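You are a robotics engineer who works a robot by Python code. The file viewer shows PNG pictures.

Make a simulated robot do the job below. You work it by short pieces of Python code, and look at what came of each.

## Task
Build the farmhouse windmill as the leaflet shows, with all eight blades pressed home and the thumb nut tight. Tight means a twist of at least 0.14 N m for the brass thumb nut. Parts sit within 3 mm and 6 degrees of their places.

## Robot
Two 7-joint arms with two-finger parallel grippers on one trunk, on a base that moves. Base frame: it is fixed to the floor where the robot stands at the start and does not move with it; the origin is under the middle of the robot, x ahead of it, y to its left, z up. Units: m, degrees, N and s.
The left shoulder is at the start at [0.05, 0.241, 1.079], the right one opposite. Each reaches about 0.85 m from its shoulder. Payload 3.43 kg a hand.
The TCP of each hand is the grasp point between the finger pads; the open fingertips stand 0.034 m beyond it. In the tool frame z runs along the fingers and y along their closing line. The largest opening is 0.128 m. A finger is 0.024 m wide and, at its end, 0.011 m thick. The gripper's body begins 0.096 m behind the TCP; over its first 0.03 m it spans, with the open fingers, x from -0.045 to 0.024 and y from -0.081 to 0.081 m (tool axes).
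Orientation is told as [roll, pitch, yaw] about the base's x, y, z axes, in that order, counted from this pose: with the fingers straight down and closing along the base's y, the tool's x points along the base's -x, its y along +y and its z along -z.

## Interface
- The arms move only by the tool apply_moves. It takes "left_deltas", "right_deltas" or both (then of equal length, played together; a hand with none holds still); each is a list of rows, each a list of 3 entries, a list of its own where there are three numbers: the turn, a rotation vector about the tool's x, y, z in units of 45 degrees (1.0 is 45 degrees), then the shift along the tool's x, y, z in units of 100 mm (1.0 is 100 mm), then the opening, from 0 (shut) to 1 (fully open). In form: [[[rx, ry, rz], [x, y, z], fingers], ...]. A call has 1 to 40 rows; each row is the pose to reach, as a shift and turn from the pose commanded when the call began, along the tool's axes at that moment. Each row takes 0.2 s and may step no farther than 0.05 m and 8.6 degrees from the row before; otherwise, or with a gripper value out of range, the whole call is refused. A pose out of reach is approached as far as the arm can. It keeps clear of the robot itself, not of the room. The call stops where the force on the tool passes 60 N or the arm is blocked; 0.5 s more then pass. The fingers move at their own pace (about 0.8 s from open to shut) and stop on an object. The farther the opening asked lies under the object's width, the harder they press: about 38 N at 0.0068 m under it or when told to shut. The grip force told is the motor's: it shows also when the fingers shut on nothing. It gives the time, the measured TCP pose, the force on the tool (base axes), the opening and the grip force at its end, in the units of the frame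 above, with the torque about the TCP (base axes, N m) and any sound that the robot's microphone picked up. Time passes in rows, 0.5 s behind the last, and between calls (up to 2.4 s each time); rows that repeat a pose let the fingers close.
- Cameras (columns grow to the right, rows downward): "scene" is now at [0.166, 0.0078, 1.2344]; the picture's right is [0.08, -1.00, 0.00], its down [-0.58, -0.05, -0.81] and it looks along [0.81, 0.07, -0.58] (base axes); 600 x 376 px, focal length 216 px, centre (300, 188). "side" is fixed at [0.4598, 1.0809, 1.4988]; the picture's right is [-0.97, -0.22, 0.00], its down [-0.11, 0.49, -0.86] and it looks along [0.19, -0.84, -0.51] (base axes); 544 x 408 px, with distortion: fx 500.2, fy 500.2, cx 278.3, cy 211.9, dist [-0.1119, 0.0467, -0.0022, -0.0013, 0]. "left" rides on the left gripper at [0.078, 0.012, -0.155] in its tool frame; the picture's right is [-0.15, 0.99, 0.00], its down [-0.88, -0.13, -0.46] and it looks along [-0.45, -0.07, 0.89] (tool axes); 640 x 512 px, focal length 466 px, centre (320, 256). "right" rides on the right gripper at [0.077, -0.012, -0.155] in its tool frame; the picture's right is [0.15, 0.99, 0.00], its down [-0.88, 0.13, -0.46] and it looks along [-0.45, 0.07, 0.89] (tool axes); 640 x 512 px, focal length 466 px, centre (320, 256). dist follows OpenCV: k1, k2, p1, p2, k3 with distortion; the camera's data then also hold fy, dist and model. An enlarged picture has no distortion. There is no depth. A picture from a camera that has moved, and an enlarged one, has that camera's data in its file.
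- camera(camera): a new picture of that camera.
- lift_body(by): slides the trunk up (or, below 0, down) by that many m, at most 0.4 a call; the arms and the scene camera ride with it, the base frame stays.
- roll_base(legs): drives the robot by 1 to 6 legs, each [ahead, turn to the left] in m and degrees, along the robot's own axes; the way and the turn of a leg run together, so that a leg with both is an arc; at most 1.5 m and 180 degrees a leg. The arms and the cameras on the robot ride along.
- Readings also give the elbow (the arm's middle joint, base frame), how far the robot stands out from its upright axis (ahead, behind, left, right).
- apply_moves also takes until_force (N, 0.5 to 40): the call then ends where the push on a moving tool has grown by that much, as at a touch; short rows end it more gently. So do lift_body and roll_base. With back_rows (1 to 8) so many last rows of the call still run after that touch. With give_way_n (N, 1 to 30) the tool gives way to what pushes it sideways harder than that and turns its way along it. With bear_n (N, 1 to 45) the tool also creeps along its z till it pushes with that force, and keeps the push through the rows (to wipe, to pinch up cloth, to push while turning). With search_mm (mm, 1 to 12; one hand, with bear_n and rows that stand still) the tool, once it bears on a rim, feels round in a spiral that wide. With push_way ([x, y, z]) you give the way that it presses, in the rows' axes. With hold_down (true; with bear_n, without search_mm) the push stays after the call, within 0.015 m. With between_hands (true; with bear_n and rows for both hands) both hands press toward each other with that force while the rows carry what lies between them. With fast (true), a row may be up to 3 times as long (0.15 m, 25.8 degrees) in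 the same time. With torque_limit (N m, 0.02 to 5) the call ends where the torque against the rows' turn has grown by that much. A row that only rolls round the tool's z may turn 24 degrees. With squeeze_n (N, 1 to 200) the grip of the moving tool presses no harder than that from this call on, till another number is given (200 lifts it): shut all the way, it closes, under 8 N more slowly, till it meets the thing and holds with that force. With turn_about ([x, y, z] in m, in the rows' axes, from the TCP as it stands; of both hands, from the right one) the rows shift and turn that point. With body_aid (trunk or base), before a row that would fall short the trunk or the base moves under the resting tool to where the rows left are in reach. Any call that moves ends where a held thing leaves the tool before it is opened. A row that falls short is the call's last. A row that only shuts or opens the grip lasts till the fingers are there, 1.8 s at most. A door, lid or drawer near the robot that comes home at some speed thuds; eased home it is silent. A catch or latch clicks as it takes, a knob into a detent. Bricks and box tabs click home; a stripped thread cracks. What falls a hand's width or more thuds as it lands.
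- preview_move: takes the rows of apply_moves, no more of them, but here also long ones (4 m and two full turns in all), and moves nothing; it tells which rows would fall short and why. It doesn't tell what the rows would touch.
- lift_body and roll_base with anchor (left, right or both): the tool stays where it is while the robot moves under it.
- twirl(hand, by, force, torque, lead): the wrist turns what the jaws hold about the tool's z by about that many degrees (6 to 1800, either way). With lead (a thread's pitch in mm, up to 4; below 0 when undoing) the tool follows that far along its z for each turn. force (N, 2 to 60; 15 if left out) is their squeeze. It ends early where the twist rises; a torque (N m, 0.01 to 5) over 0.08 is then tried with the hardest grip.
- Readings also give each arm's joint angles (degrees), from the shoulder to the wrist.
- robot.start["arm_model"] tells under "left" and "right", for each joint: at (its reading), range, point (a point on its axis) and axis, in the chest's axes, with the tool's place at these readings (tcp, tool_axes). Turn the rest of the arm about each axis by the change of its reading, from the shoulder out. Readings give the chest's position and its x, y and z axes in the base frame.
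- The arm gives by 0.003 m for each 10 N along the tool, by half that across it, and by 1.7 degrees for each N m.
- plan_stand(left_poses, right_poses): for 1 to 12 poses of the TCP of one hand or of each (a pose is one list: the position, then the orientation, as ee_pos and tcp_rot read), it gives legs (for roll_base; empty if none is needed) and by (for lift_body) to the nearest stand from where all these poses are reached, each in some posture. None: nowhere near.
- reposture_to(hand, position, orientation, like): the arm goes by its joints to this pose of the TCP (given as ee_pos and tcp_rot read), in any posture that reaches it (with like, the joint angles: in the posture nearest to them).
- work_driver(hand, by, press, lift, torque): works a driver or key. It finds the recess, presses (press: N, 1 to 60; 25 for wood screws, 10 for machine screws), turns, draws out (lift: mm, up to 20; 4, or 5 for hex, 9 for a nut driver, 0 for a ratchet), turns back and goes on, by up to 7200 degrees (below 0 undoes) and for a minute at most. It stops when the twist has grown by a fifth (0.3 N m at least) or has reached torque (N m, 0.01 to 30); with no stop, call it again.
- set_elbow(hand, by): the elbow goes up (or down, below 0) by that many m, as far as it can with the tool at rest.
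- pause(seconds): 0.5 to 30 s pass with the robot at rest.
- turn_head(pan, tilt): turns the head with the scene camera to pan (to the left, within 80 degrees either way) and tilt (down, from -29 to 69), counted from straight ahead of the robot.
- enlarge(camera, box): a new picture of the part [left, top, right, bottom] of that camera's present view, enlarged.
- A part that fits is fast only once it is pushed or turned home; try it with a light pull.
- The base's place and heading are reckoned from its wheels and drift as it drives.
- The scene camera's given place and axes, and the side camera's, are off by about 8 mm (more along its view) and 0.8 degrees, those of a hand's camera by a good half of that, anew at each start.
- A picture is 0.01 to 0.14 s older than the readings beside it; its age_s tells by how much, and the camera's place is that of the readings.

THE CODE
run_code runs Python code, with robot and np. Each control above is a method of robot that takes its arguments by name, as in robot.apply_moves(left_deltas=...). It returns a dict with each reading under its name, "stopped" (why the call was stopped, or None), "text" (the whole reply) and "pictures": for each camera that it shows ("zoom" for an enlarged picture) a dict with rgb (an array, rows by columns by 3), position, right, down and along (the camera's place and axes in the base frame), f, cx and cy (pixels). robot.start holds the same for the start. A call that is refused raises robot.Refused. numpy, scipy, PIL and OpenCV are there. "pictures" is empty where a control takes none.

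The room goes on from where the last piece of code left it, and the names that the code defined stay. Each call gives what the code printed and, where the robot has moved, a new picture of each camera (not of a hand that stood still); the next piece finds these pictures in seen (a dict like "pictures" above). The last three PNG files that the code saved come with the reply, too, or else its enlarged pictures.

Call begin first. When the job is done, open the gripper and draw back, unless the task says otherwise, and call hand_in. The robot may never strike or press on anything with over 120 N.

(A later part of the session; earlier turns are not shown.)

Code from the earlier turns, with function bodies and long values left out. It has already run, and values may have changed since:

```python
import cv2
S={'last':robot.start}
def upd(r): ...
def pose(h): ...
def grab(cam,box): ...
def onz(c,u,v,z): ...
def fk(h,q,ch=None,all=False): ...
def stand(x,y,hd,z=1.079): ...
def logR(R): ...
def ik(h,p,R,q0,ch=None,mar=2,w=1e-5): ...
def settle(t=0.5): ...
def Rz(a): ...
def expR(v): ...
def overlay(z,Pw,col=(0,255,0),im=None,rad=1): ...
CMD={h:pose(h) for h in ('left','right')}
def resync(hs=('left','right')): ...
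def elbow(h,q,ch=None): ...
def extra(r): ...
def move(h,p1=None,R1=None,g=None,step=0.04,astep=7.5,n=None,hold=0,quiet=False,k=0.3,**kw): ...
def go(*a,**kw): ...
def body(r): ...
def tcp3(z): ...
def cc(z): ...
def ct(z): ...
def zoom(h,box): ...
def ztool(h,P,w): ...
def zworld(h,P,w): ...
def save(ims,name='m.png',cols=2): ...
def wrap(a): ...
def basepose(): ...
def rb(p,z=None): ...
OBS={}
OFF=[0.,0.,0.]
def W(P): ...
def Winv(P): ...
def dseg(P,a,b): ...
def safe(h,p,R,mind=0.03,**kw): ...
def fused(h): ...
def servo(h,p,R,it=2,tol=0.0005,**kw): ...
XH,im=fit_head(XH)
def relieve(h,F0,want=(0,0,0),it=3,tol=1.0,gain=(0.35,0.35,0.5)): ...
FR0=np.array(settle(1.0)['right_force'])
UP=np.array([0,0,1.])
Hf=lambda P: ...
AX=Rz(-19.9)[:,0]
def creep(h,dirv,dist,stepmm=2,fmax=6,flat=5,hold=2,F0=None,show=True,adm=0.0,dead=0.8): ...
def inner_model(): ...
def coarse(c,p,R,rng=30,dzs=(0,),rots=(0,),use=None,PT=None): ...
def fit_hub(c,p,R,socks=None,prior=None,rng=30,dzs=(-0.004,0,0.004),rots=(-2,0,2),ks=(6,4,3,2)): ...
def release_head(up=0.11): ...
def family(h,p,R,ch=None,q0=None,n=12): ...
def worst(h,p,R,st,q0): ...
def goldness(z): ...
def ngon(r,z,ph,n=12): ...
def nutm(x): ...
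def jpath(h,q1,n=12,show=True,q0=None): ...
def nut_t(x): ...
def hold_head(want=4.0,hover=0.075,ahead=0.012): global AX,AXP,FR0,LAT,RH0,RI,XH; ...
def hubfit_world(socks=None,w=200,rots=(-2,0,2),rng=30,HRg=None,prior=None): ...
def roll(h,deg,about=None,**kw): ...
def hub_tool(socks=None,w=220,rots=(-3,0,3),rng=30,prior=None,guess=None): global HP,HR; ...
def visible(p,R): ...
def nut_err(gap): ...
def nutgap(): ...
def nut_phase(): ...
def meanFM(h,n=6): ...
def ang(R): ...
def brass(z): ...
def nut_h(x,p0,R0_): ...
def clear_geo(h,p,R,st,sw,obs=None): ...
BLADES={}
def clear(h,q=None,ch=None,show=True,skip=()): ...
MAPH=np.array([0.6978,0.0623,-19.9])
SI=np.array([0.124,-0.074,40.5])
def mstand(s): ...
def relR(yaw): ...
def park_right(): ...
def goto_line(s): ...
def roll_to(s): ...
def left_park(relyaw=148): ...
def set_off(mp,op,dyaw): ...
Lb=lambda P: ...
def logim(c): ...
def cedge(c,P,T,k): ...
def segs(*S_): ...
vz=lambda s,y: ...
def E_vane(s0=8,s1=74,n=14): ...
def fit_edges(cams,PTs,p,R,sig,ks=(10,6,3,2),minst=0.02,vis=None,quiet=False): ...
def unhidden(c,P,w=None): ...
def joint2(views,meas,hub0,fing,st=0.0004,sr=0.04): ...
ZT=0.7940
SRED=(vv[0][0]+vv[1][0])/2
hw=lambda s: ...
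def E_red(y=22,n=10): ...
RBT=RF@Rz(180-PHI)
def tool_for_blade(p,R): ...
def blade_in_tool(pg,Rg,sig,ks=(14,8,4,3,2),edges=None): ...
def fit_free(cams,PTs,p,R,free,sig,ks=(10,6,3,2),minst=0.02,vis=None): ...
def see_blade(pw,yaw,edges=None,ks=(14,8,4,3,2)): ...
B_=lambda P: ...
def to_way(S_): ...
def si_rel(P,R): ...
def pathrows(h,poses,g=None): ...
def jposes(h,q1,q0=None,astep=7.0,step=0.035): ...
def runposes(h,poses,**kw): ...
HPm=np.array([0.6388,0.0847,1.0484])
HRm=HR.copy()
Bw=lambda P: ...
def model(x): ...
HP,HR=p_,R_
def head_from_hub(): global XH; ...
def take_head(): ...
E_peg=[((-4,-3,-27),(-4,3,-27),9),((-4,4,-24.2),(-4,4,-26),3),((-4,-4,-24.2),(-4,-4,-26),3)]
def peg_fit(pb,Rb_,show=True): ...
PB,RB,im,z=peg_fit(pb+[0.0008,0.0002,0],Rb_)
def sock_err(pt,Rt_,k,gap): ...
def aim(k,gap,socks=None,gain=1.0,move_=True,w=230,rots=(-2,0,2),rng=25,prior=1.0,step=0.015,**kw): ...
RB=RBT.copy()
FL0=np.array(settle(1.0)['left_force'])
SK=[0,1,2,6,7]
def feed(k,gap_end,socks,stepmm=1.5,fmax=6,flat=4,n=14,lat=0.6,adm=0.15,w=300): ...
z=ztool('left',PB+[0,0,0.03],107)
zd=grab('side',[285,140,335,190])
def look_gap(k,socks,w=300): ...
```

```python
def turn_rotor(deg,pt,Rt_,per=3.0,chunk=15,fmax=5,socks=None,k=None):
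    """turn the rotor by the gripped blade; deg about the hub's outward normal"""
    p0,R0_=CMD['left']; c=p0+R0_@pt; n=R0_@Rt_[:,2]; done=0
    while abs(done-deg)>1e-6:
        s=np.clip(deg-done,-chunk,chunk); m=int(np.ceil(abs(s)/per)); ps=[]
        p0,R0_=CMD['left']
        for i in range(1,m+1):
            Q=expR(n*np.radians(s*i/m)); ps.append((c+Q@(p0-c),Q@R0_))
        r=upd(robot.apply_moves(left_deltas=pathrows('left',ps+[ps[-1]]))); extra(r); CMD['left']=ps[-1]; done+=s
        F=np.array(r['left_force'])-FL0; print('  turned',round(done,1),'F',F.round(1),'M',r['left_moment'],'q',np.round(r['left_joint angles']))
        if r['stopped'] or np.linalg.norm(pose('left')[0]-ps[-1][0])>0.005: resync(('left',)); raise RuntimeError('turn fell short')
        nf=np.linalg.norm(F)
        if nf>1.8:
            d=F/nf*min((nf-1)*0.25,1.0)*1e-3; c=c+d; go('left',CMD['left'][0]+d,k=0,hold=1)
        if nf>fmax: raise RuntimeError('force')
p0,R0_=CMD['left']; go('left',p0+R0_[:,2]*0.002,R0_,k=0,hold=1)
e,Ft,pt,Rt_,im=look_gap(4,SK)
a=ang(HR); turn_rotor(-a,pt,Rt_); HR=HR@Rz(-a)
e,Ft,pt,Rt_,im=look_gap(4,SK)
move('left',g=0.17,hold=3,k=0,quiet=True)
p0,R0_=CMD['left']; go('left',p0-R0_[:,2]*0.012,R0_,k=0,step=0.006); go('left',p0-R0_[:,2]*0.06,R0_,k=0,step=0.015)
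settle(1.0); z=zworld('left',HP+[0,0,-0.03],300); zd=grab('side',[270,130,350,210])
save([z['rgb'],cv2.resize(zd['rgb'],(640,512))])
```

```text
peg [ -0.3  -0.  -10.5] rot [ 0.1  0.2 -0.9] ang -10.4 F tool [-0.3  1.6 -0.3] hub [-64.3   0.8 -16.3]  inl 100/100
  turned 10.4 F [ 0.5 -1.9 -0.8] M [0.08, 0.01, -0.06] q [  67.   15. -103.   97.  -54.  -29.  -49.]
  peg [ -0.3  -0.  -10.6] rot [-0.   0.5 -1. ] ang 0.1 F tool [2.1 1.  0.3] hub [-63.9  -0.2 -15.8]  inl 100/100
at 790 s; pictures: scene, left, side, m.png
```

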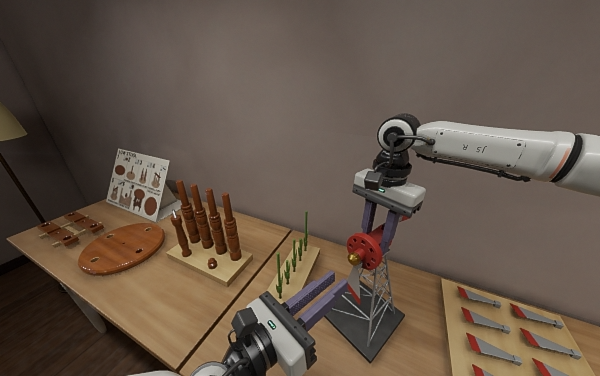

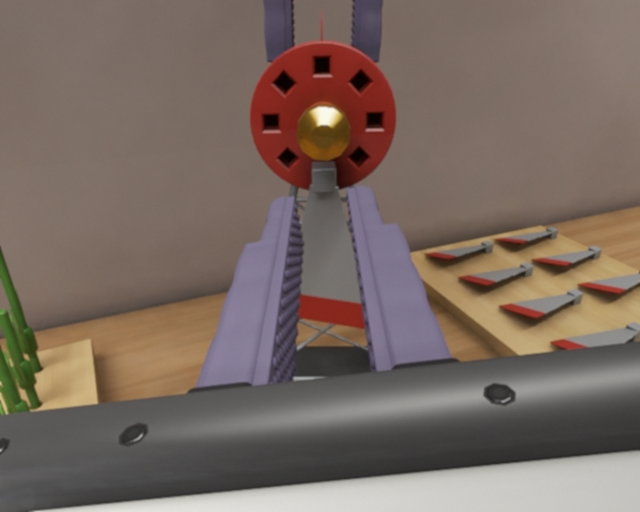

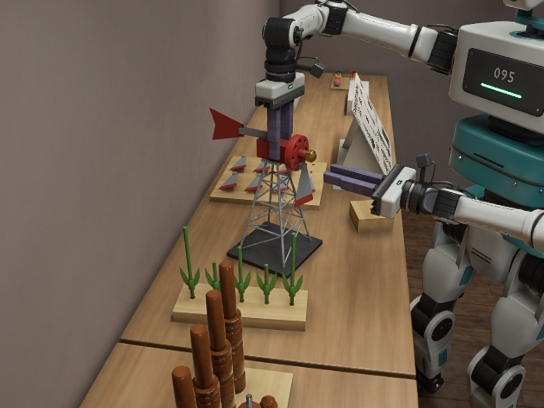

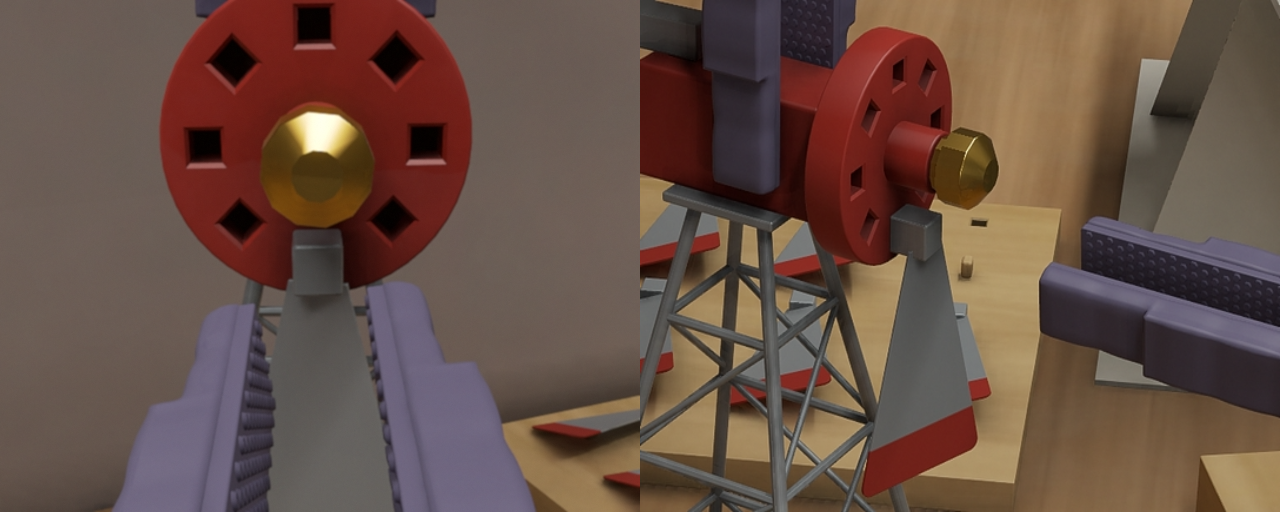

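```python
def withdraw():
    global HPm,HRm
    p0,R0_=CMD['left']; d=(XH[:3]-p0)@AX; go('left',p0-AX*(0.235-d),R0_,step=0.03)
    release_head(); park_right()
    HPm=Winv(HP); HRm=Rz(-OFF[2])@HR
withdraw()
print(Winv(XH[:3]),HPm,ang(HR))
OFFs=list(OFF); OFF[0]=OFF[1]=OFF[2]=0
q0=np.array([89,80,-122,114,-105,60,17.])
for nm in ['L1','L2','R2','L3','R3','L4','R4']:
    tp_,Rt_=tool_for_blade(BLADES[nm],Rz(92.9)); out=[]
    for st in [(0.17,-0.38,-55),(0.17,-0.42,-55),(0.16,-0.46,-55),(0.15,-0.50,-55),(0.18,-0.35,-55),(0.17,-0.42,-48),(0.17,-0.46,-48),(0.17,-0.38,-48),(0.18,-0.42,-62),(0.18,-0.46,-62)]:
        s=stand(*st,z=1.222); q,e=ik('left',tp_,Rt_,q0,s,w=1e-4)
        p,R,pts=fk('left',q,s,True); d={}
        for k in ('leaflet','tower'):
            P=OBS[k]; d[k]=min(dseg(P,pts[1],pts[3]).min()-0.065,dseg(P,pts[3],pts[5]).min()-0.055,dseg(P,pts[5],p-R[:,2]*0.15).min()-0.055)
        out.append((min(d.values()) if e<0.002 else -1,st,round(d['leaflet'],3),round(d['tower'],3),q.round(0)))
    out.sort(key=lambda a:-a[0]); print(nm)
    for o in out[:3]+[o for o in out if o[1]==(0.17,-0.38,-55)]: print('   ',round(o[0],3),*o[1:])
OFF[:]=OFFs
```

```text
[0.6977 0.0637 1.0639] [0.6375 0.0852 1.0482] 0.09758517793057096
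L1
    0.068 (0.18, -0.42, -62) 0.068 0.085 [  74.  123. -120.  127. -112.   51.   -5.]
    0.068 (0.18, -0.46, -62) 0.068 0.12 [  71.  128. -120.  125. -109.   47.  -14.]
    0.066 (0.16, -0.46, -55) 0.066 0.085 [  78.  117. -118.  121. -107.   55.  -14.]
    0.034 (0.17, -0.38, -55) 0.068 0.034 [  84.  105. -121.  124. -111.   59.    2.]
L2
    0.108 (0.15, -0.5, -55) 0.111 0.108 [  86.  114. -118.  100.  -95.   58.  -35.]
    0.102 (0.18, -0.46, -62) 0.125 0.102 [  80.  123. -118.  110.  -98.   53.  -27.]
    0.079 (0.16, -0.46, -55) 0.122 0.079 [  85.  111. -118.  105.  -98.   58.  -27.]
    0.046 (0.17, -0.38, -55) 0.137 0.046 [  88.  101. -120.  108. -101.   60.  -12.]
R2
    0.138 (0.18, -0.35, -55) 0.138 0.145 [  89.   72. -119.   99.  -96.   60.    6.]
    0.136 (0.17, -0.38, -48) 0.136 0.142 [  88.   65. -118.   94.  -93.   61.    1.]
    0.132 (0.17, -0.38, -55) 0.132 0.149 [  90.   77. -120.  100.  -96.   60.    2.]
    0.132 (0.17, -0.38, -55) 0.132 0.149 [  90.   77. -120.  100.  -96.   60.    2.]
L3
    0.123 (0.15, -0.5, -55) 0.123 0.125 [  93.  104. -123.   80.  -85.   60.  -47.]
    0.107 (0.18, -0.46, -62) 0.126 0.107 [  89.  115. -120.   92.  -90.   59.  -39.]
    0.103 (0.16, -0.46, -55) 0.13 0.103 [  92.  101. -122.   85.  -88.   60.  -39.]
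    0.078 (0.17, -0.38, -55) 0.148 0.078 [  91.   93. -121.   89.  -90.   59.  -26.]
R3
    0.132 (0.18, -0.35, -55) 0.132 0.156 [  86.   69. -116.   80.  -86.   61.  -11.]
    0.126 (0.17, -0.38, -48) 0.126 0.156 [  84.   61. -113.   74.  -85.   62.  -17.]
    0.126 (0.17, -0.38, -55) 0.126 0.166 [  87.   72. -117.   81.  -86.   60.  -15.]
    0.126 (0.17, -0.38, -55) 0.126 0.166 [  87.   72. -117.   81.  -86.   60.  -15.]
L4
    0.127 (0.17, -0.38, -55) 0.134 0.127 [  84.   82. -117.   65.  -75.   60.  -43.]
    0.126 (0.17, -0.42, -48) 0.126 0.13 [  81.   74. -112.   60.  -75.   62.  -47.]
    0.125 (0.17, -0.42, -55) 0.125 0.142 [  85.   85. -120.   64.  -74.   59.  -48.]
    0.127 (0.17, -0.38, -55) 0.134 0.127 [  84.   82. -117.   65.  -75.   60.  -43.]
R4
    0.119 (0.18, -0.46, -62) 0.119 0.231 [  87.   87. -121.   69.  -77.   59.  -37.]
    0.117 (0.18, -0.42, -62) 0.117 0.219 [  85.   82. -118.   68.  -77.   60.  -34.]
    0.115 (0.18, -0.35, -55) 0.115 0.177 [  79.   61. -108.   55.  -78.   64.  -30.]
    0.109 (0.17, -0.38, -55) 0.109 0.193 [  79.   64. -109.   54.  -77.   64.  -34.]
at 799 s; pictures: scene, right, left, side
```

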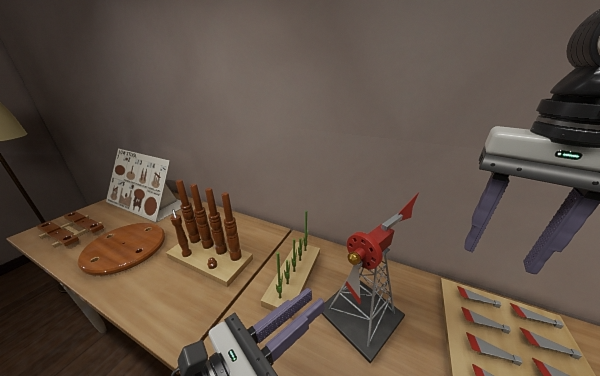

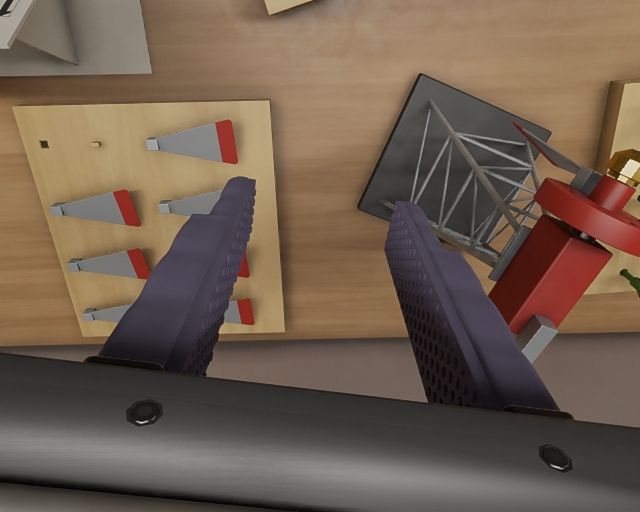

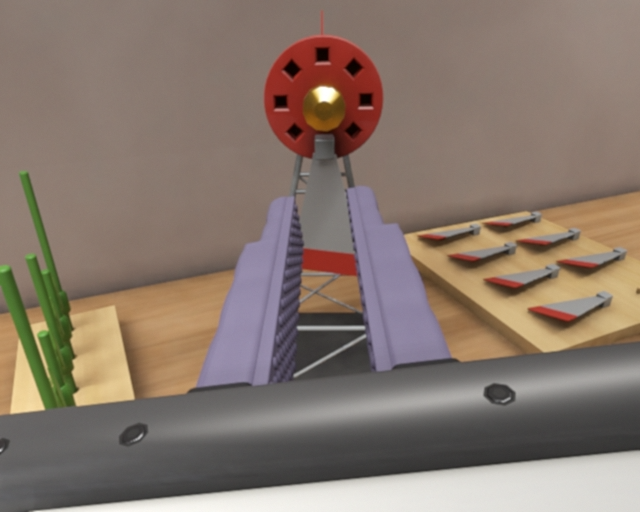

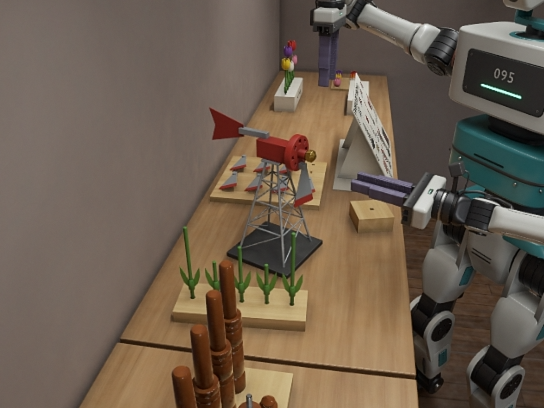

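```python
QPARK=np.array([119.6,51.8,-92.7,113.1,-65.0,101.6,42.2])
def back_to_way(S_):
    s=mstand(S_); t,u=goto_line(s); assert -0.45<t<0 and 0.05<u<0.45
    body(robot.roll_base(legs=[[float(t),0]]))
def face(S_):
    s=mstand(S_); x0,y0,h0=basepose(); d=s[:2]-[x0,y0]; a=np.degrees(np.arctan2(d[1],d[0]))
    body(robot.roll_base(legs=[[0,float(wrap(a-h0))]]))
def swing_to(q1,mind=0.04):
    d=jpath('left',q1,12,show=False); print('  swing clearance',round(d,3)); assert d>mind
    runposes('left',jposes('left',q1,astep=6,step=0.03))
def go_pick(S_):
    back_to_way(S_); swing_to(QPARK); upd(robot.turn_head(pan=55,tilt=35)); face(S_); roll_to(mstand(S_)); print(basepose(),mstand(S_)); clear('left')
SL1=[0.17,-0.46,-57]
go_pick(SL1)
```

```text
back -0.173 in 0.319
base [-0.0036, -0.1932, 43.7] chest [-0.0042, -0.1946, 1.2224] travel [-0.394, 0.007] stopped None
  swing clearance 0.134
  q [ 144.   47. -123.  113.  -55.   87.   34.] elbow [-0.1791, 0.267, 1.3974] w 0.0215
base [-0.0027, -0.1979, -58.3] chest [-0.0036, -0.1939, 1.2219] travel [-0.394, 0.007] stopped None
base [-0.0029, -0.1948, -56.9] chest [-0.0036, -0.1939, 1.2219] travel [-0.394, 0.007] stopped None
base [0.1723, -0.4561, -56.5] chest [0.1724, -0.4566, 1.222] travel [-0.394, 0.007] stopped None
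[  0.1724  -0.4566 -56.5229] [  0.1697  -0.4609 -56.7   ]
  clear {}
at 819 s; pictures: scene, right, left, side
```

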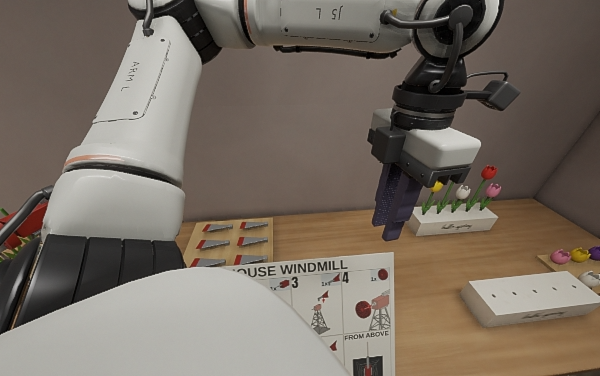

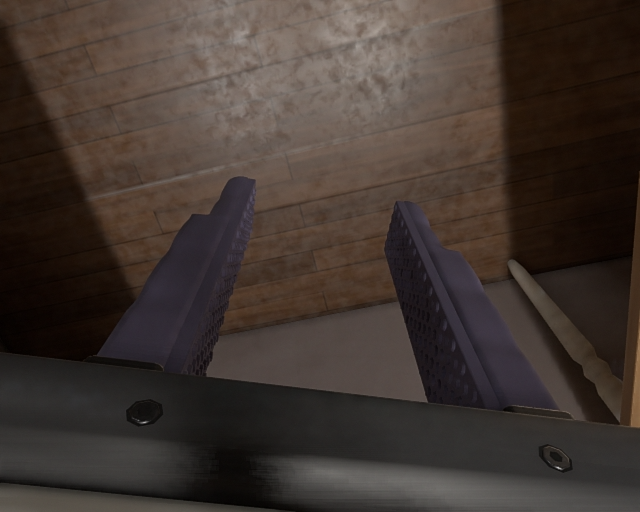

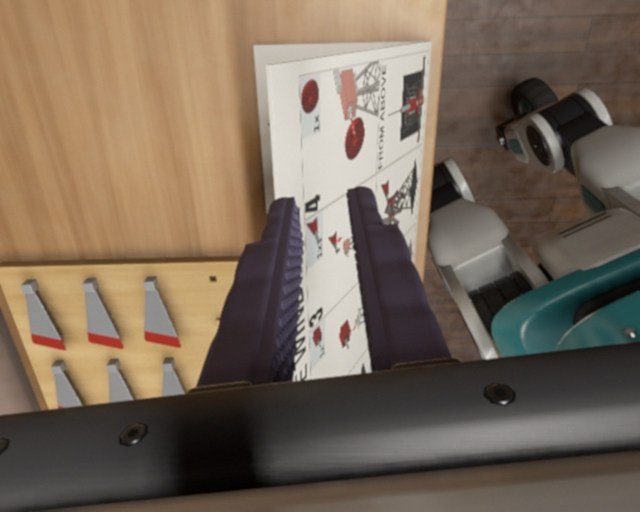

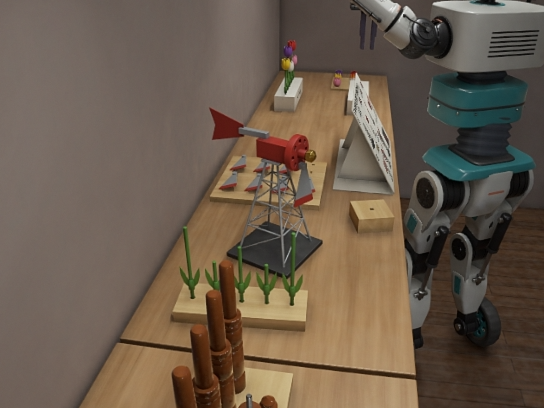

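```python
from scipy import ndimage as ndi
LEFT=['L1','L2','L3','L4','R2','R3','R4']
def locate_board(show=True):
    z=zoom('left',[0,0,640,512]); c=cc(z); I=z['rgb'].astype(float); red=(I[...,0]>1.9*I[...,1])&(I[...,0]>1.9*I[...,2])&(I[...,0]>50)
    lab,n=ndi.label(red); A=[];B=[]
    for i in range(1,n+1):
        v,u=np.nonzero(lab==i)
        if len(u)<60 or u.min()==0 or u.max()==639 or v.min()==0: continue
        P=np.array([onz(c,a+0.5,b+0.5,ZT-0.0035) for a,b in zip(u[::3],v[::3])]); ce=P.mean(0)
        L_=(P-ce)@Rz(92.9+OFF[2]); ex=np.ptp(L_[:,:2],axis=0)
        nm=min(LEFT,key=lambda k:np.linalg.norm(W(BLADES[k]+Rz(92.9)@[0.0873,0,0])[:2]-ce[:2])); mp=BLADES[nm]+Rz(92.9)@[0.0873,0,0]; d=ce[:2]-W(mp)[:2]
        ok=np.linalg.norm(d)<0.03 and ex[1]>0.052 and 0.016<ex[0]<0.034
        if show and np.linalg.norm(d)<0.04: print('  ',nm,(d*1e3).round(1),(ex*1e3).round(0),ok)
        if ok: A.append(mp[:2]); B.append(ce[:2])
    A=np.array(A);B=np.array(B); assert len(A)>0
    set_off(A.mean(0),B.mean(0),OFF[2]); return z
Rt=tool_for_blade(BLADES['L1'],Rz(92.9+OFF[2]))[1]
safe('left',W([0.70,-0.45,1.16]),Rt,g=0.8,step=0.035)
safe('left',W([0.72,-0.36,1.09]),Rt,step=0.03); settle()
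z=locate_board(); print(S['last']['left_joint angles'],S['last']['left_elbow']); clear('left')
```

```text
unsafe [ 168.   81. -141.  113.  -71.  113.   10.] 0.041018718512735336
  clear {'leaflet': (0.149, 'upper')}
Traceback (most recent call last):
  File "code135", line 18, in <module>
    safe('left',W([0.70,-0.45,1.16]),Rt,g=0.8,step=0.035)
    ~~~~^^^^^^^^^^^^^^^^^^^^^^^^^^^^^^^^^^^^^^^^^^^^^^^^^
  File "code29", line 6, in safe
    if e>0.002 or d<mind: print('unsafe',q.round(0),e); clear(h,q); raise RuntimeError('unsafe')
                                                                    ^^^^^^^^^^^^^^^^^^^^^^^^^^^^
RuntimeError: unsafe
at 819 s; pictures: none, as the robot has not moved
```

```python
def plan(pts,R,q=None,ds=0.04,show=True):
    q=np.array(S['last']['left_joint angles']) if q is None else q; p=pose('left')[0]; worst_=9
    for P in pts:
        P=np.array(P,float); n=int(np.ceil(np.linalg.norm(P-p)/ds)); m=9; em=0
        for i in range(1,n+1):
            q,e=ik('left',p+(P-p)*i/n,R,q); m=min(m,clear('left',q,show=False)); em=max(em,e)
        if show: print('  ',P.round(3),q.round(0),'err',round(em,4),'clear',round(m,3),'elbow',elbow('left',q).round(2))
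        p=P; worst_=min(worst_,m if em<0.002 else -1)
    return worst_
tpL=tool_for_blade(W(BLADES['L1']),Rz(92.9+OFF[2]))[0]
path=[W([0.68,-0.62,1.13]),W([0.72,-0.52,1.03]),W([0.72,-0.40,0.96]),tpL+[0.01,0,0.07],tpL]
plan(path,Rt)
print(robot.preview_move(left_deltas=pathrows('left',[(p,Rt) for p in path]))['text'])
```

```text
[ 0.681 -0.618  1.13 ] [ 142.   60. -129.  105.  -65.   92.   16.] err 0.0 clear 0.169 elbow [ 0.68 -0.32  1.35]
   [ 0.72  -0.518  1.03 ] [ 143.   86. -137.  116.  -84.   95.    8.] err 0.0 clear 0.125 elbow [ 0.68 -0.22  1.24]
   [ 0.719 -0.398  0.96 ] [ 135.  118. -125.  124. -103.  106.  -10.] err 0.0 clear 0.052 elbow [ 0.59 -0.14  1.12]
   [ 0.681 -0.301  0.894] [ 122.  141. -120.  128. -114.   99.  -29.] err 0.0 clear 0.035 elbow [ 0.47 -0.09  1.09]
   [ 0.671 -0.301  0.824] [ 124.  145. -132.  124. -124.   89.  -31.] err 0.0 clear 0.036 elbow [ 0.45 -0.1   1.08]
every row is in reach
at 819 s; pictures: scene, side
```

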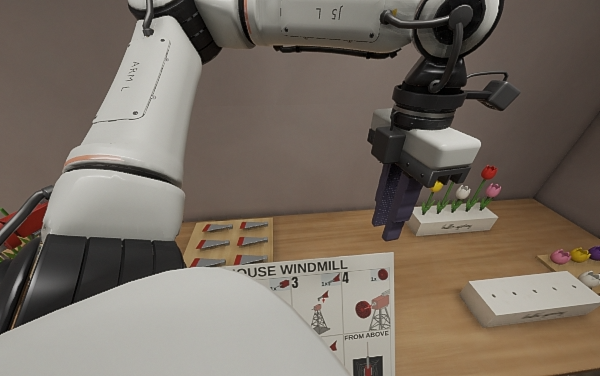

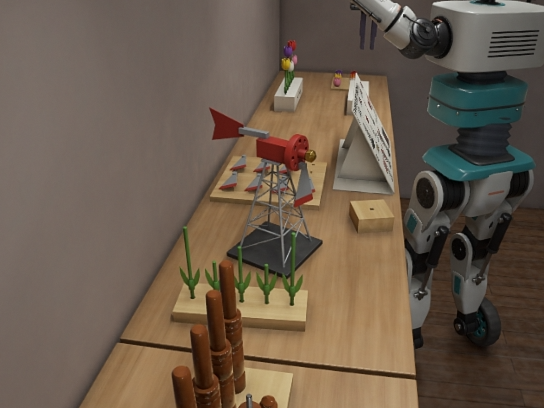

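```python
def walk(pts,R,ds=0.05,mind=0.035,g=None,step=0.028,raise_=True):
    for P in pts:
        P=np.array(P,float); p=CMD['left'][0].copy(); n=int(np.ceil(np.linalg.norm(P-p)/ds))
        for i in range(1,n+1):
            Pi=p+(P-p)*i/n; q,e=ik('left',Pi,R,S['last']['left_joint angles']); d=clear('left',q,show=False)
            if e>0.002 or d<mind: print('unsafe',q.round(0),e); clear('left',q); raise RuntimeError('unsafe')
            go('left',Pi,R,g=g,step=step); d=clear('left',show=False)
            if d<mind: clear('left'); raise RuntimeError('close')
        print('  at',P.round(3),np.round(S['last']['left_joint angles']),'elbow',np.round(S['last']['left_elbow'],2),'clear',round(d,3))
qw,e=ik('left',tpL,Rt,[76,120,-119,123,-109,52,-12],w=1e-4); print(qw.round(0),elbow('left',qw).round(2),clear('left',qw))
walk(path[:2]+[W([0.72,-0.45,0.98])],Rt,g=0.8)
settle(); z=locate_board(); clear('left')
```

```text
clear {'leaflet': (0.046, 'body'), 'tower': (0.089, 'upper')}
[  76.  120. -119.  124. -109.   53.  -12.] [ 0.56 -0.1   1.25] 0.046
  at [ 0.681 -0.618  1.13 ] [ 138.   60. -125.  104.  -66.   94.   17.] elbow [ 0.69 -0.32  1.34] clear 0.167
  at [ 0.72  -0.518  1.03 ] [ 133.   87. -126.  116.  -85.   95.    8.] elbow [ 0.67 -0.22  1.24] clear 0.124
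  at [ 0.72  -0.448  0.98 ] [ 127.  105. -124.  122.  -96.   97.   -1.] elbow [ 0.63 -0.16  1.18] clear 0.095
   R2 [ 7.3 23.2] [23. 53.] True
   R4 [ 8.4 29.2] [24. 43.] False
  OFF [0.0057 0.025  0.3   ]
  clear {'leaflet': (0.087, 'body'), 'tower': (0.121, 'upper')}
at 827 s; pictures: scene, left, side, 1143_zoom.png
```

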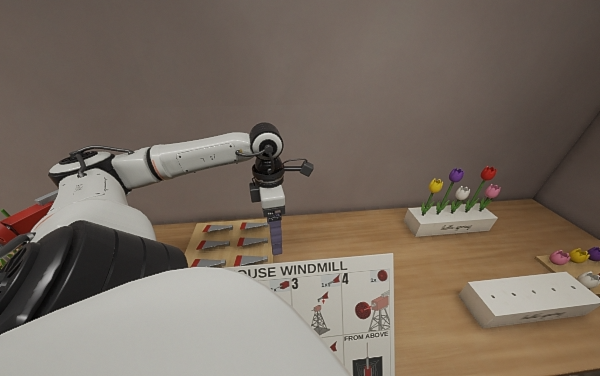

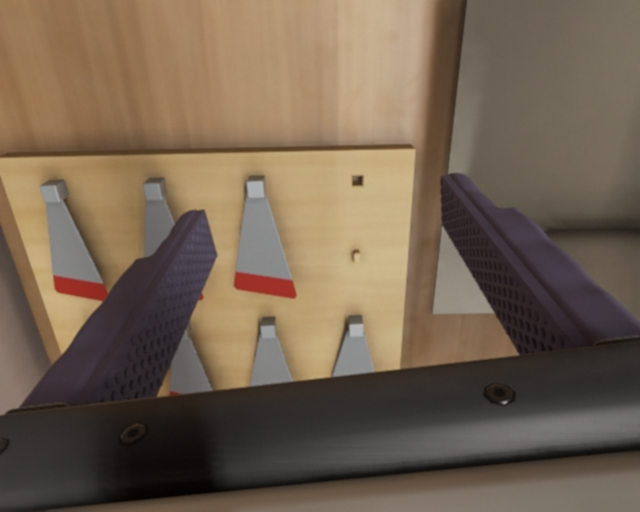

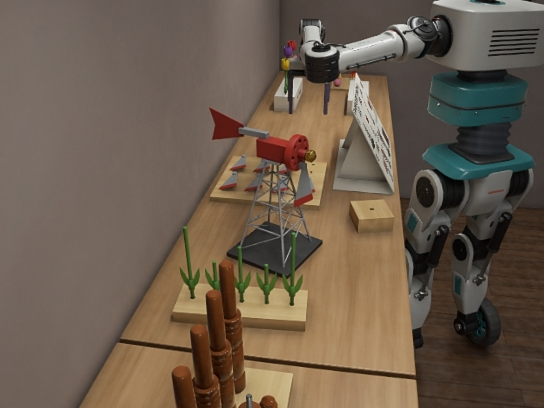

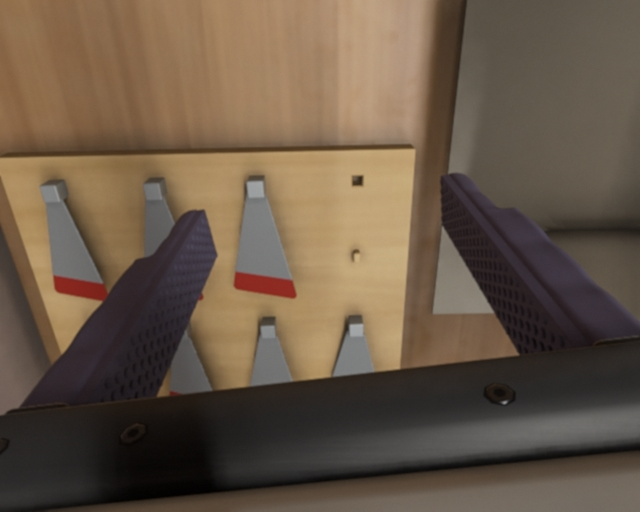

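```python
def fit_board(z):
    c=cc(z); o=np.array([0.79,-0.36,ZT]); P=[];T=[]
    for nm in LEFT:
        p_,t_=segs(*E_vane(8,74,8),*E_red(20,5),((7,-4,-0.4),(7,4,-0.4),2)); P.append(p_@Rz(92.9).T+BLADES[nm]-o); T.append(t_@Rz(92.9).T)
    P=np.vstack(P);T=np.vstack(T); m=tcp3(z); c_t=ct(z)
    pt_,Rt_,info,ims=fit_free([c_t],[(P,T)],m[1].T@(W(o)-m[0]),m[1].T@Rz(OFF[2]),[0,1,5],[.006,.006,3],ks=(24,16,8,3,2),minst=0.04,vis=unhidden)
    Rw=m[1]@Rt_; set_off(o,m[0]+m[1]@pt_,float(np.degrees(np.arctan2(Rw[1,0],Rw[0,0])))); print('  board',info); return ims[0]
im=fit_board(z); im=fit_board(z); save([im],'m.png',1)
r=upd(robot.set_elbow(hand='left',by=0.12)); extra(r); settle(); print(S['last']['left_joint angles'],S['last']['left_elbow']); resync(('left',)); clear('left')
```

```text
OFF [0.0006 0.0225 2.6843]
  board n 109/196 inl 108 med 0.48
  OFF [0.0006 0.0225 2.6853]
  board n 109/196 inl 108 med 0.48
[33.1, 107.9, -45.3, 122.2, -82.8, 73.1, -1.0] [0.6314, -0.1707, 1.2993]
  clear {'leaflet': (0.084, 'body')}
at 831 s; pictures: scene, side, m.png
```

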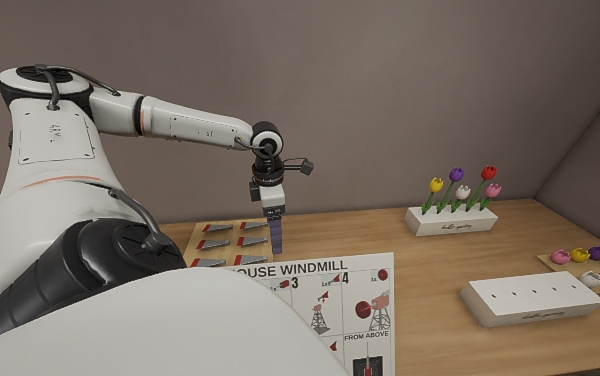

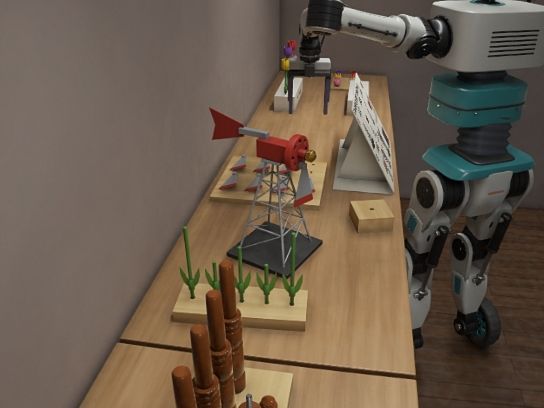

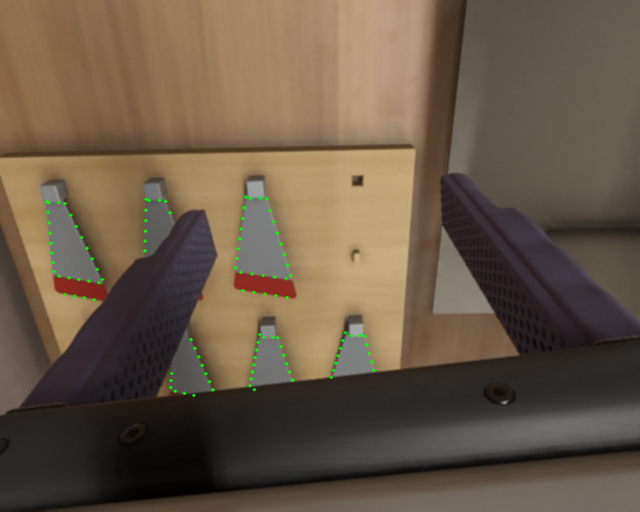

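```python
E_root=[((6.9,-4,-0.4),(6.9,4,-0.4),7),((-7,-4.5,-14.8),(-7,4.5,-14.8),7),((-4,5.6,0),(4,5.6,0),5),((-4,-5.6,0),(4,-5.6,0),5)]
PBT=np.array([-0.0012,0,0.034-0.0042])
def hover(nm,via=True):
    pw=W(BLADES[nm]); yw=92.9+OFF[2]; tp,Rt=tool_for_blade(pw,Rz(yw))
    walk(([tp+[0.025,-0.04,0.11]] if via else [])+[tp+[0,0,0.05]],Rt,g=0.4,mind=0.03)
    go('left',tp+[0,0,0.02],Rt,step=0.015); settle(); clear('left')
    pw,yw,ims=see_blade(pw,yw,E_root,ks=(20,14,8,4,3,2)); return pw,yw,ims
pw,yw,ims=hover('L1'); save(ims)
```

```text
at [ 0.702 -0.321  0.934] [ 36. 128. -75. 127. -81.  48. -18.] elbow [ 0.56 -0.14  1.37] clear 0.067
  at [ 0.677 -0.281  0.874] [ 33. 125. -88. 127. -93.  35. -14.] elbow [ 0.57 -0.15  1.36] clear 0.047
  clear {'leaflet': (0.047, 'body')}
   n 78/84 inl 75 med 0.25 root in tool [-3.6 -1.2 51.5] rot [-0.2 -0.   0.4] world [ 0.6761 -0.2792  0.794 ] 95.0
at 837 s; pictures: scene, left, side, m.png
```

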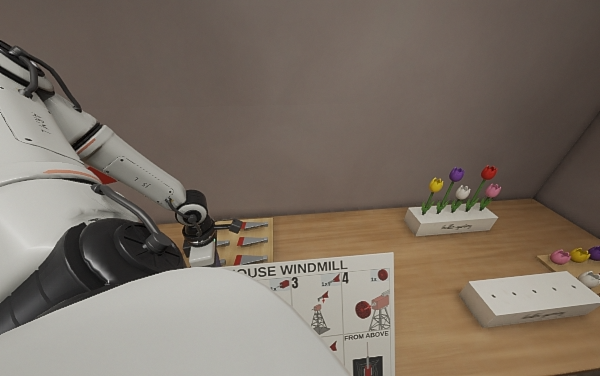

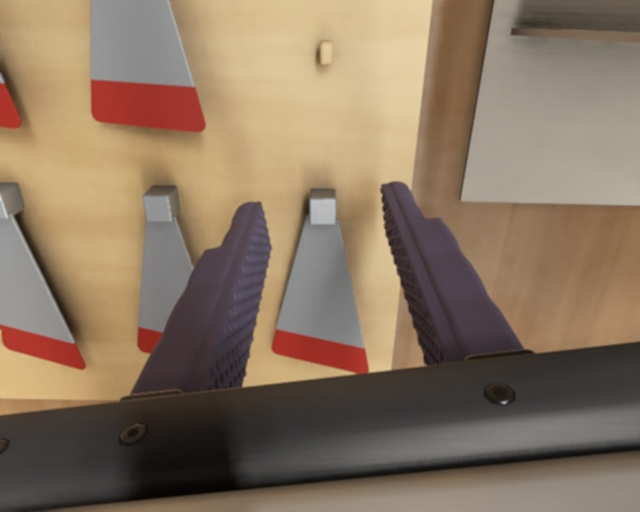

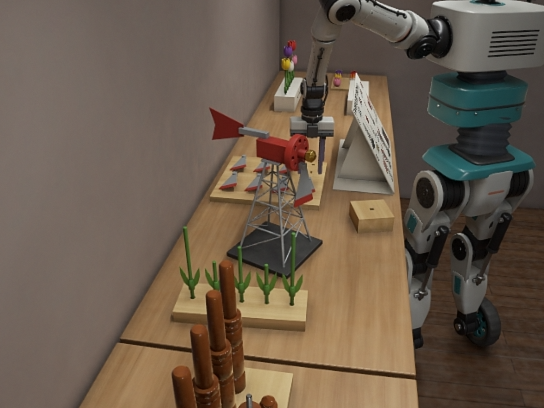

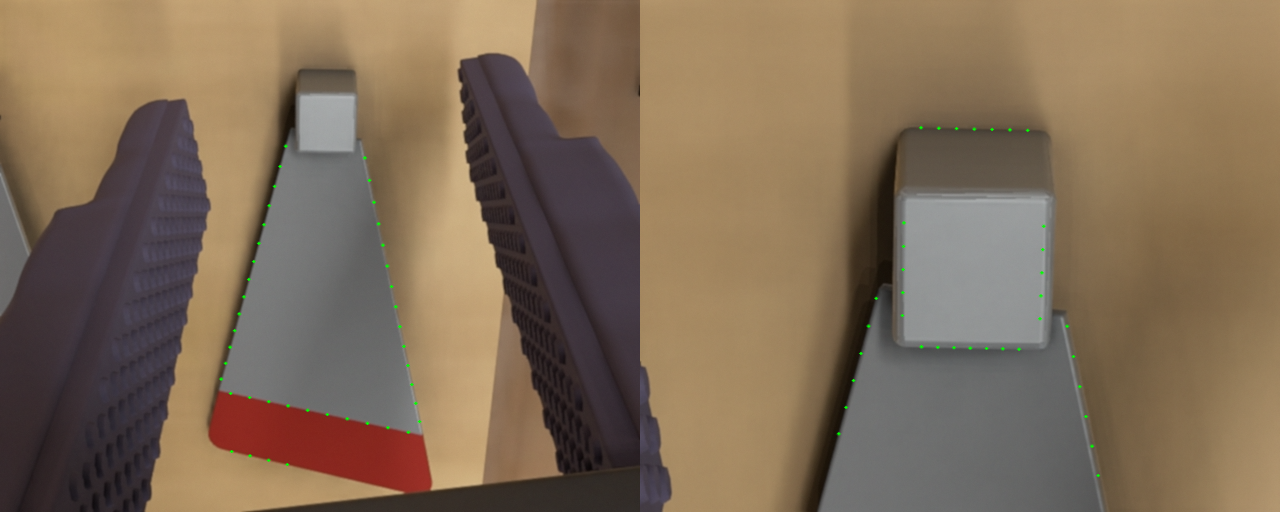

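```python
def grip_blade(pw,yw):
    tp,Rt=tool_for_blade(pw,Rz(yw))
    go('left',tp+[0,0,0.012],Rt,g=0.22,step=0.008,hold=2)
    F0=np.array(settle(1.0)['left_force'])
    servo('left',tp,Rt,step=0.006,tol=0.0004,it=3)
    pw,yw,ims=see_blade(pw,yw,E_root,ks=(8,4,3,2)); m=fused('left'); pb=m[1].T@(pw-m[0])
    if np.abs(pb-PBT).max()>0.0006:
        tp,Rt=tool_for_blade(pw,Rz(yw)); servo('left',tp,Rt,tol=0.0004,it=3); pw,yw,ims=see_blade(pw,yw,E_root,ks=(8,4,3,2)); m=fused('left'); pb=m[1].T@(pw-m[0])
    F=np.array(settle(0.8)['left_force'])-F0; print('  before closing F',F.round(1)); assert np.abs(pb-PBT).max()<0.0011 and np.linalg.norm(F)<3
    move('left',g=0,hold=5,k=0,quiet=True); r=settle(1.0); F=np.array(r['left_force'])-F0
    print('  width',r['left_gripper_width'],'F',F.round(1)); assert 0.012<r['left_gripper_width']<0.0155
    log=creep('left',[0,0,1],0.018,stepmm=3,fmax=6,flat=5,hold=1,F0=F0,adm=0.2,show=False); print('  pull',[round(l[2],1) for l in log]); assert len(log)==6
    return pb,m[1].T@Rz(yw),ims
def inhand(pb,Rb_):
    global PB,RB
    z=ztool('left',pb+[0,0,0.008],107); c=ct(z)
    p,R,info,ims=fit_free([c],[segs(*E_peg,*E_root[:2])],pb,Rb_,[0,1],[.002,.002],ks=(9,5,3,2),minst=0.012)
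    z1=ztool('left',pb+Rb_@[0.035,0,-0.003],280); c1=ct(z1); P,T=segs((vz(SRED,-8),vz(SRED,12),6)); im=overlay(c1,P@R.T+p)
    print('  in hand',info,(p*1e3).round(2),'rot',np.degrees(logR(R@RBT.T)).round(1),'w',S['last']['left_gripper_width']); PB,RB=p,R; return [im,ims[0]]
pb,Rb_,ims=grip_blade(pw,yw); ims+=inhand(pb,Rb_); save(ims); LEFT.remove('L1')
```

```text
servo err mm [-0.4  1.1  0.1] deg [ 0.06 -0.18 -0.03]
   n 55/84 inl 53 med 0.25 root in tool [-0.9 -0.2 29.9] rot [-0.2  0.  -0. ] world [ 0.6761 -0.2783  0.794 ] 95.0
  before closing F [-1.  -1.4 -0.6]
  width 0.0135 F [-0.2 -0.3  0.5]
  pull [np.float64(0.3), np.float64(1.4), np.float64(0.8), np.float64(1.6), np.float64(0.8), np.float64(0.4)]
  in hand n 29/29 inl 29 med 0.30 [-1.13  0.1  29.85] rot [-0.2  0.  -0. ] w 0.0135
at 850 s; pictures: scene, left, side, m.png
```

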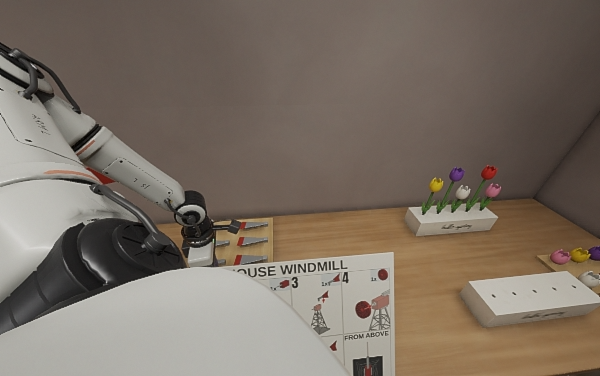

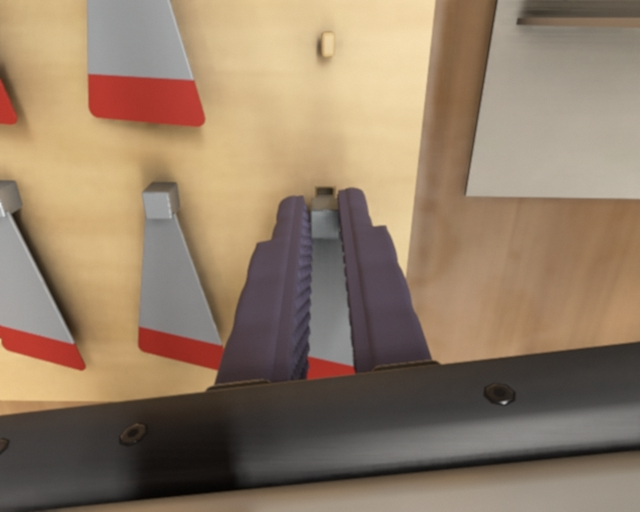

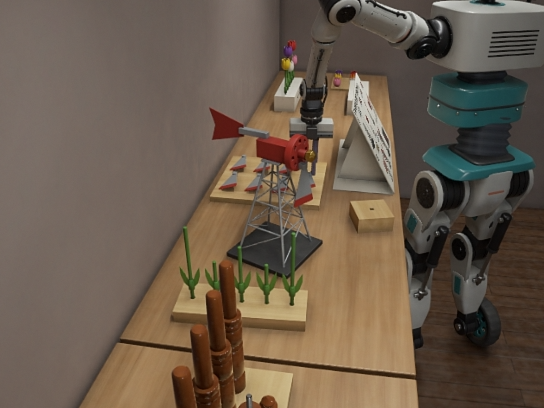

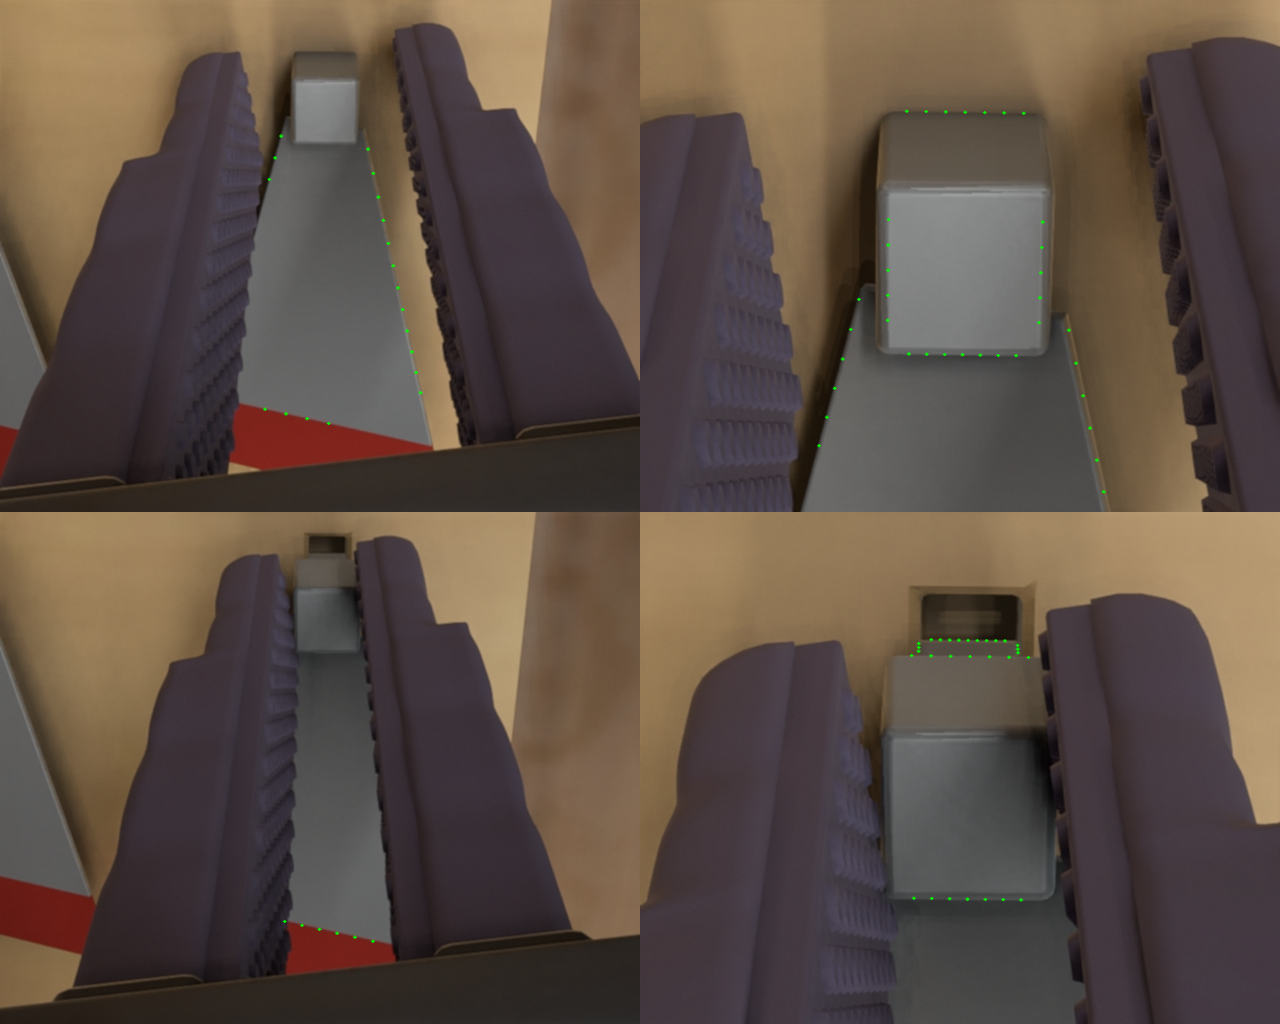

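```python
def carry_out(first):
    p0,Rt=CMD['left']; go('left',p0+[0,0,0.04],Rt,step=0.015)
    walk(first+[W([0.72,-0.52,1.03]),W([0.68,-0.60,1.135]),rb([0.38,0.22,1.16])],Rt,mind=0.03)
carry_out([CMD['left'][0]+[0.025,-0.04,0.09],W([0.72,-0.45,0.98])])
def level_pose(k,a,dist=0.235):
    """robot-frame tool pose at SI for socket k with the rotor at angle a"""
    AXm=Rz(MAPH[2])[:,0]; Rh=np.array([UP,np.cross(-AXm,UP),-AXm]).T@Rz(a+45*k); R=Rh@RB.T
    P=np.array([MAPH[0],MAPH[1],1.048])-AXm*dist+Rh[:,0]*0.028
    return si_rel(P,R),wrap(a+45*k-180)
def level_q(k,a):
    (pr,Rr),rl=level_pose(k,a); tpi,Ri=rb(pr),Rz(basepose()[2])@Rr; q7=-49+rl
    if q7<-150: q7+=360
    q1,e=ik('left',tpi,Ri,[66,38,-106,122,-56,-33,q7]); assert e<0.002
    ps=jposes('left',q1); A=Rz(basepose()[2]); b=np.r_[basepose()[:2],0]; tips=np.array([A.T@(p+R@(PB+RB@[0.1,0,0])-b) for p,R in ps])
    print('  level q',q1.round(0),'blade tip robot x min',tips[:,0].min().round(3),'y min',tips[:,1].min().round(3),'z',tips[:,2].min().round(2),tips[:,2].max().round(2)); return q1
back_to_way(SI); face(SI); q1=level_q(0,0); print(jpath('left',q1,12,show=False))
```

```text
at [ 0.701 -0.319  0.931] [ 35. 127. -74. 126. -80.  48. -19.] elbow [ 0.56 -0.14  1.37] clear 0.068
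  at [ 0.732 -0.426  0.98 ] [ 31. 113. -48. 121. -80.  68.  -5.] elbow [ 0.62 -0.17  1.32] clear 0.095
  at [ 0.736 -0.496  1.03 ] [ 28.  92. -21. 115. -86.  95.   5.] elbow [ 0.66 -0.2   1.23] clear 0.124
  at [ 0.699 -0.578  1.135] [ 95.  71. -68. 106. -80. 115.  20.] elbow [ 0.7  -0.31  1.24] clear 0.134
  at [ 0.565 -0.652  1.16 ] [112.  52. -83. 112. -67. 106.  46.] elbow [ 0.7 -0.4  1.3] clear 0.159
  back -0.316 in 0.166
base [-0.0028, -0.1889, -56.2] chest [-0.0036, -0.1925, 1.2197] travel [-0.392, 0.009] stopped None
base [-0.0048, -0.1893, 43.8] chest [-0.0036, -0.1925, 1.2197] travel [-0.392, 0.009] stopped None
  level q [  76.   41. -108.  129.  -46.  -34.  124.] blade tip robot x min 0.26 y min -0.13 z 1.07 1.19
0.1437764835990612
at 872 s; pictures: scene, right, left, side
```

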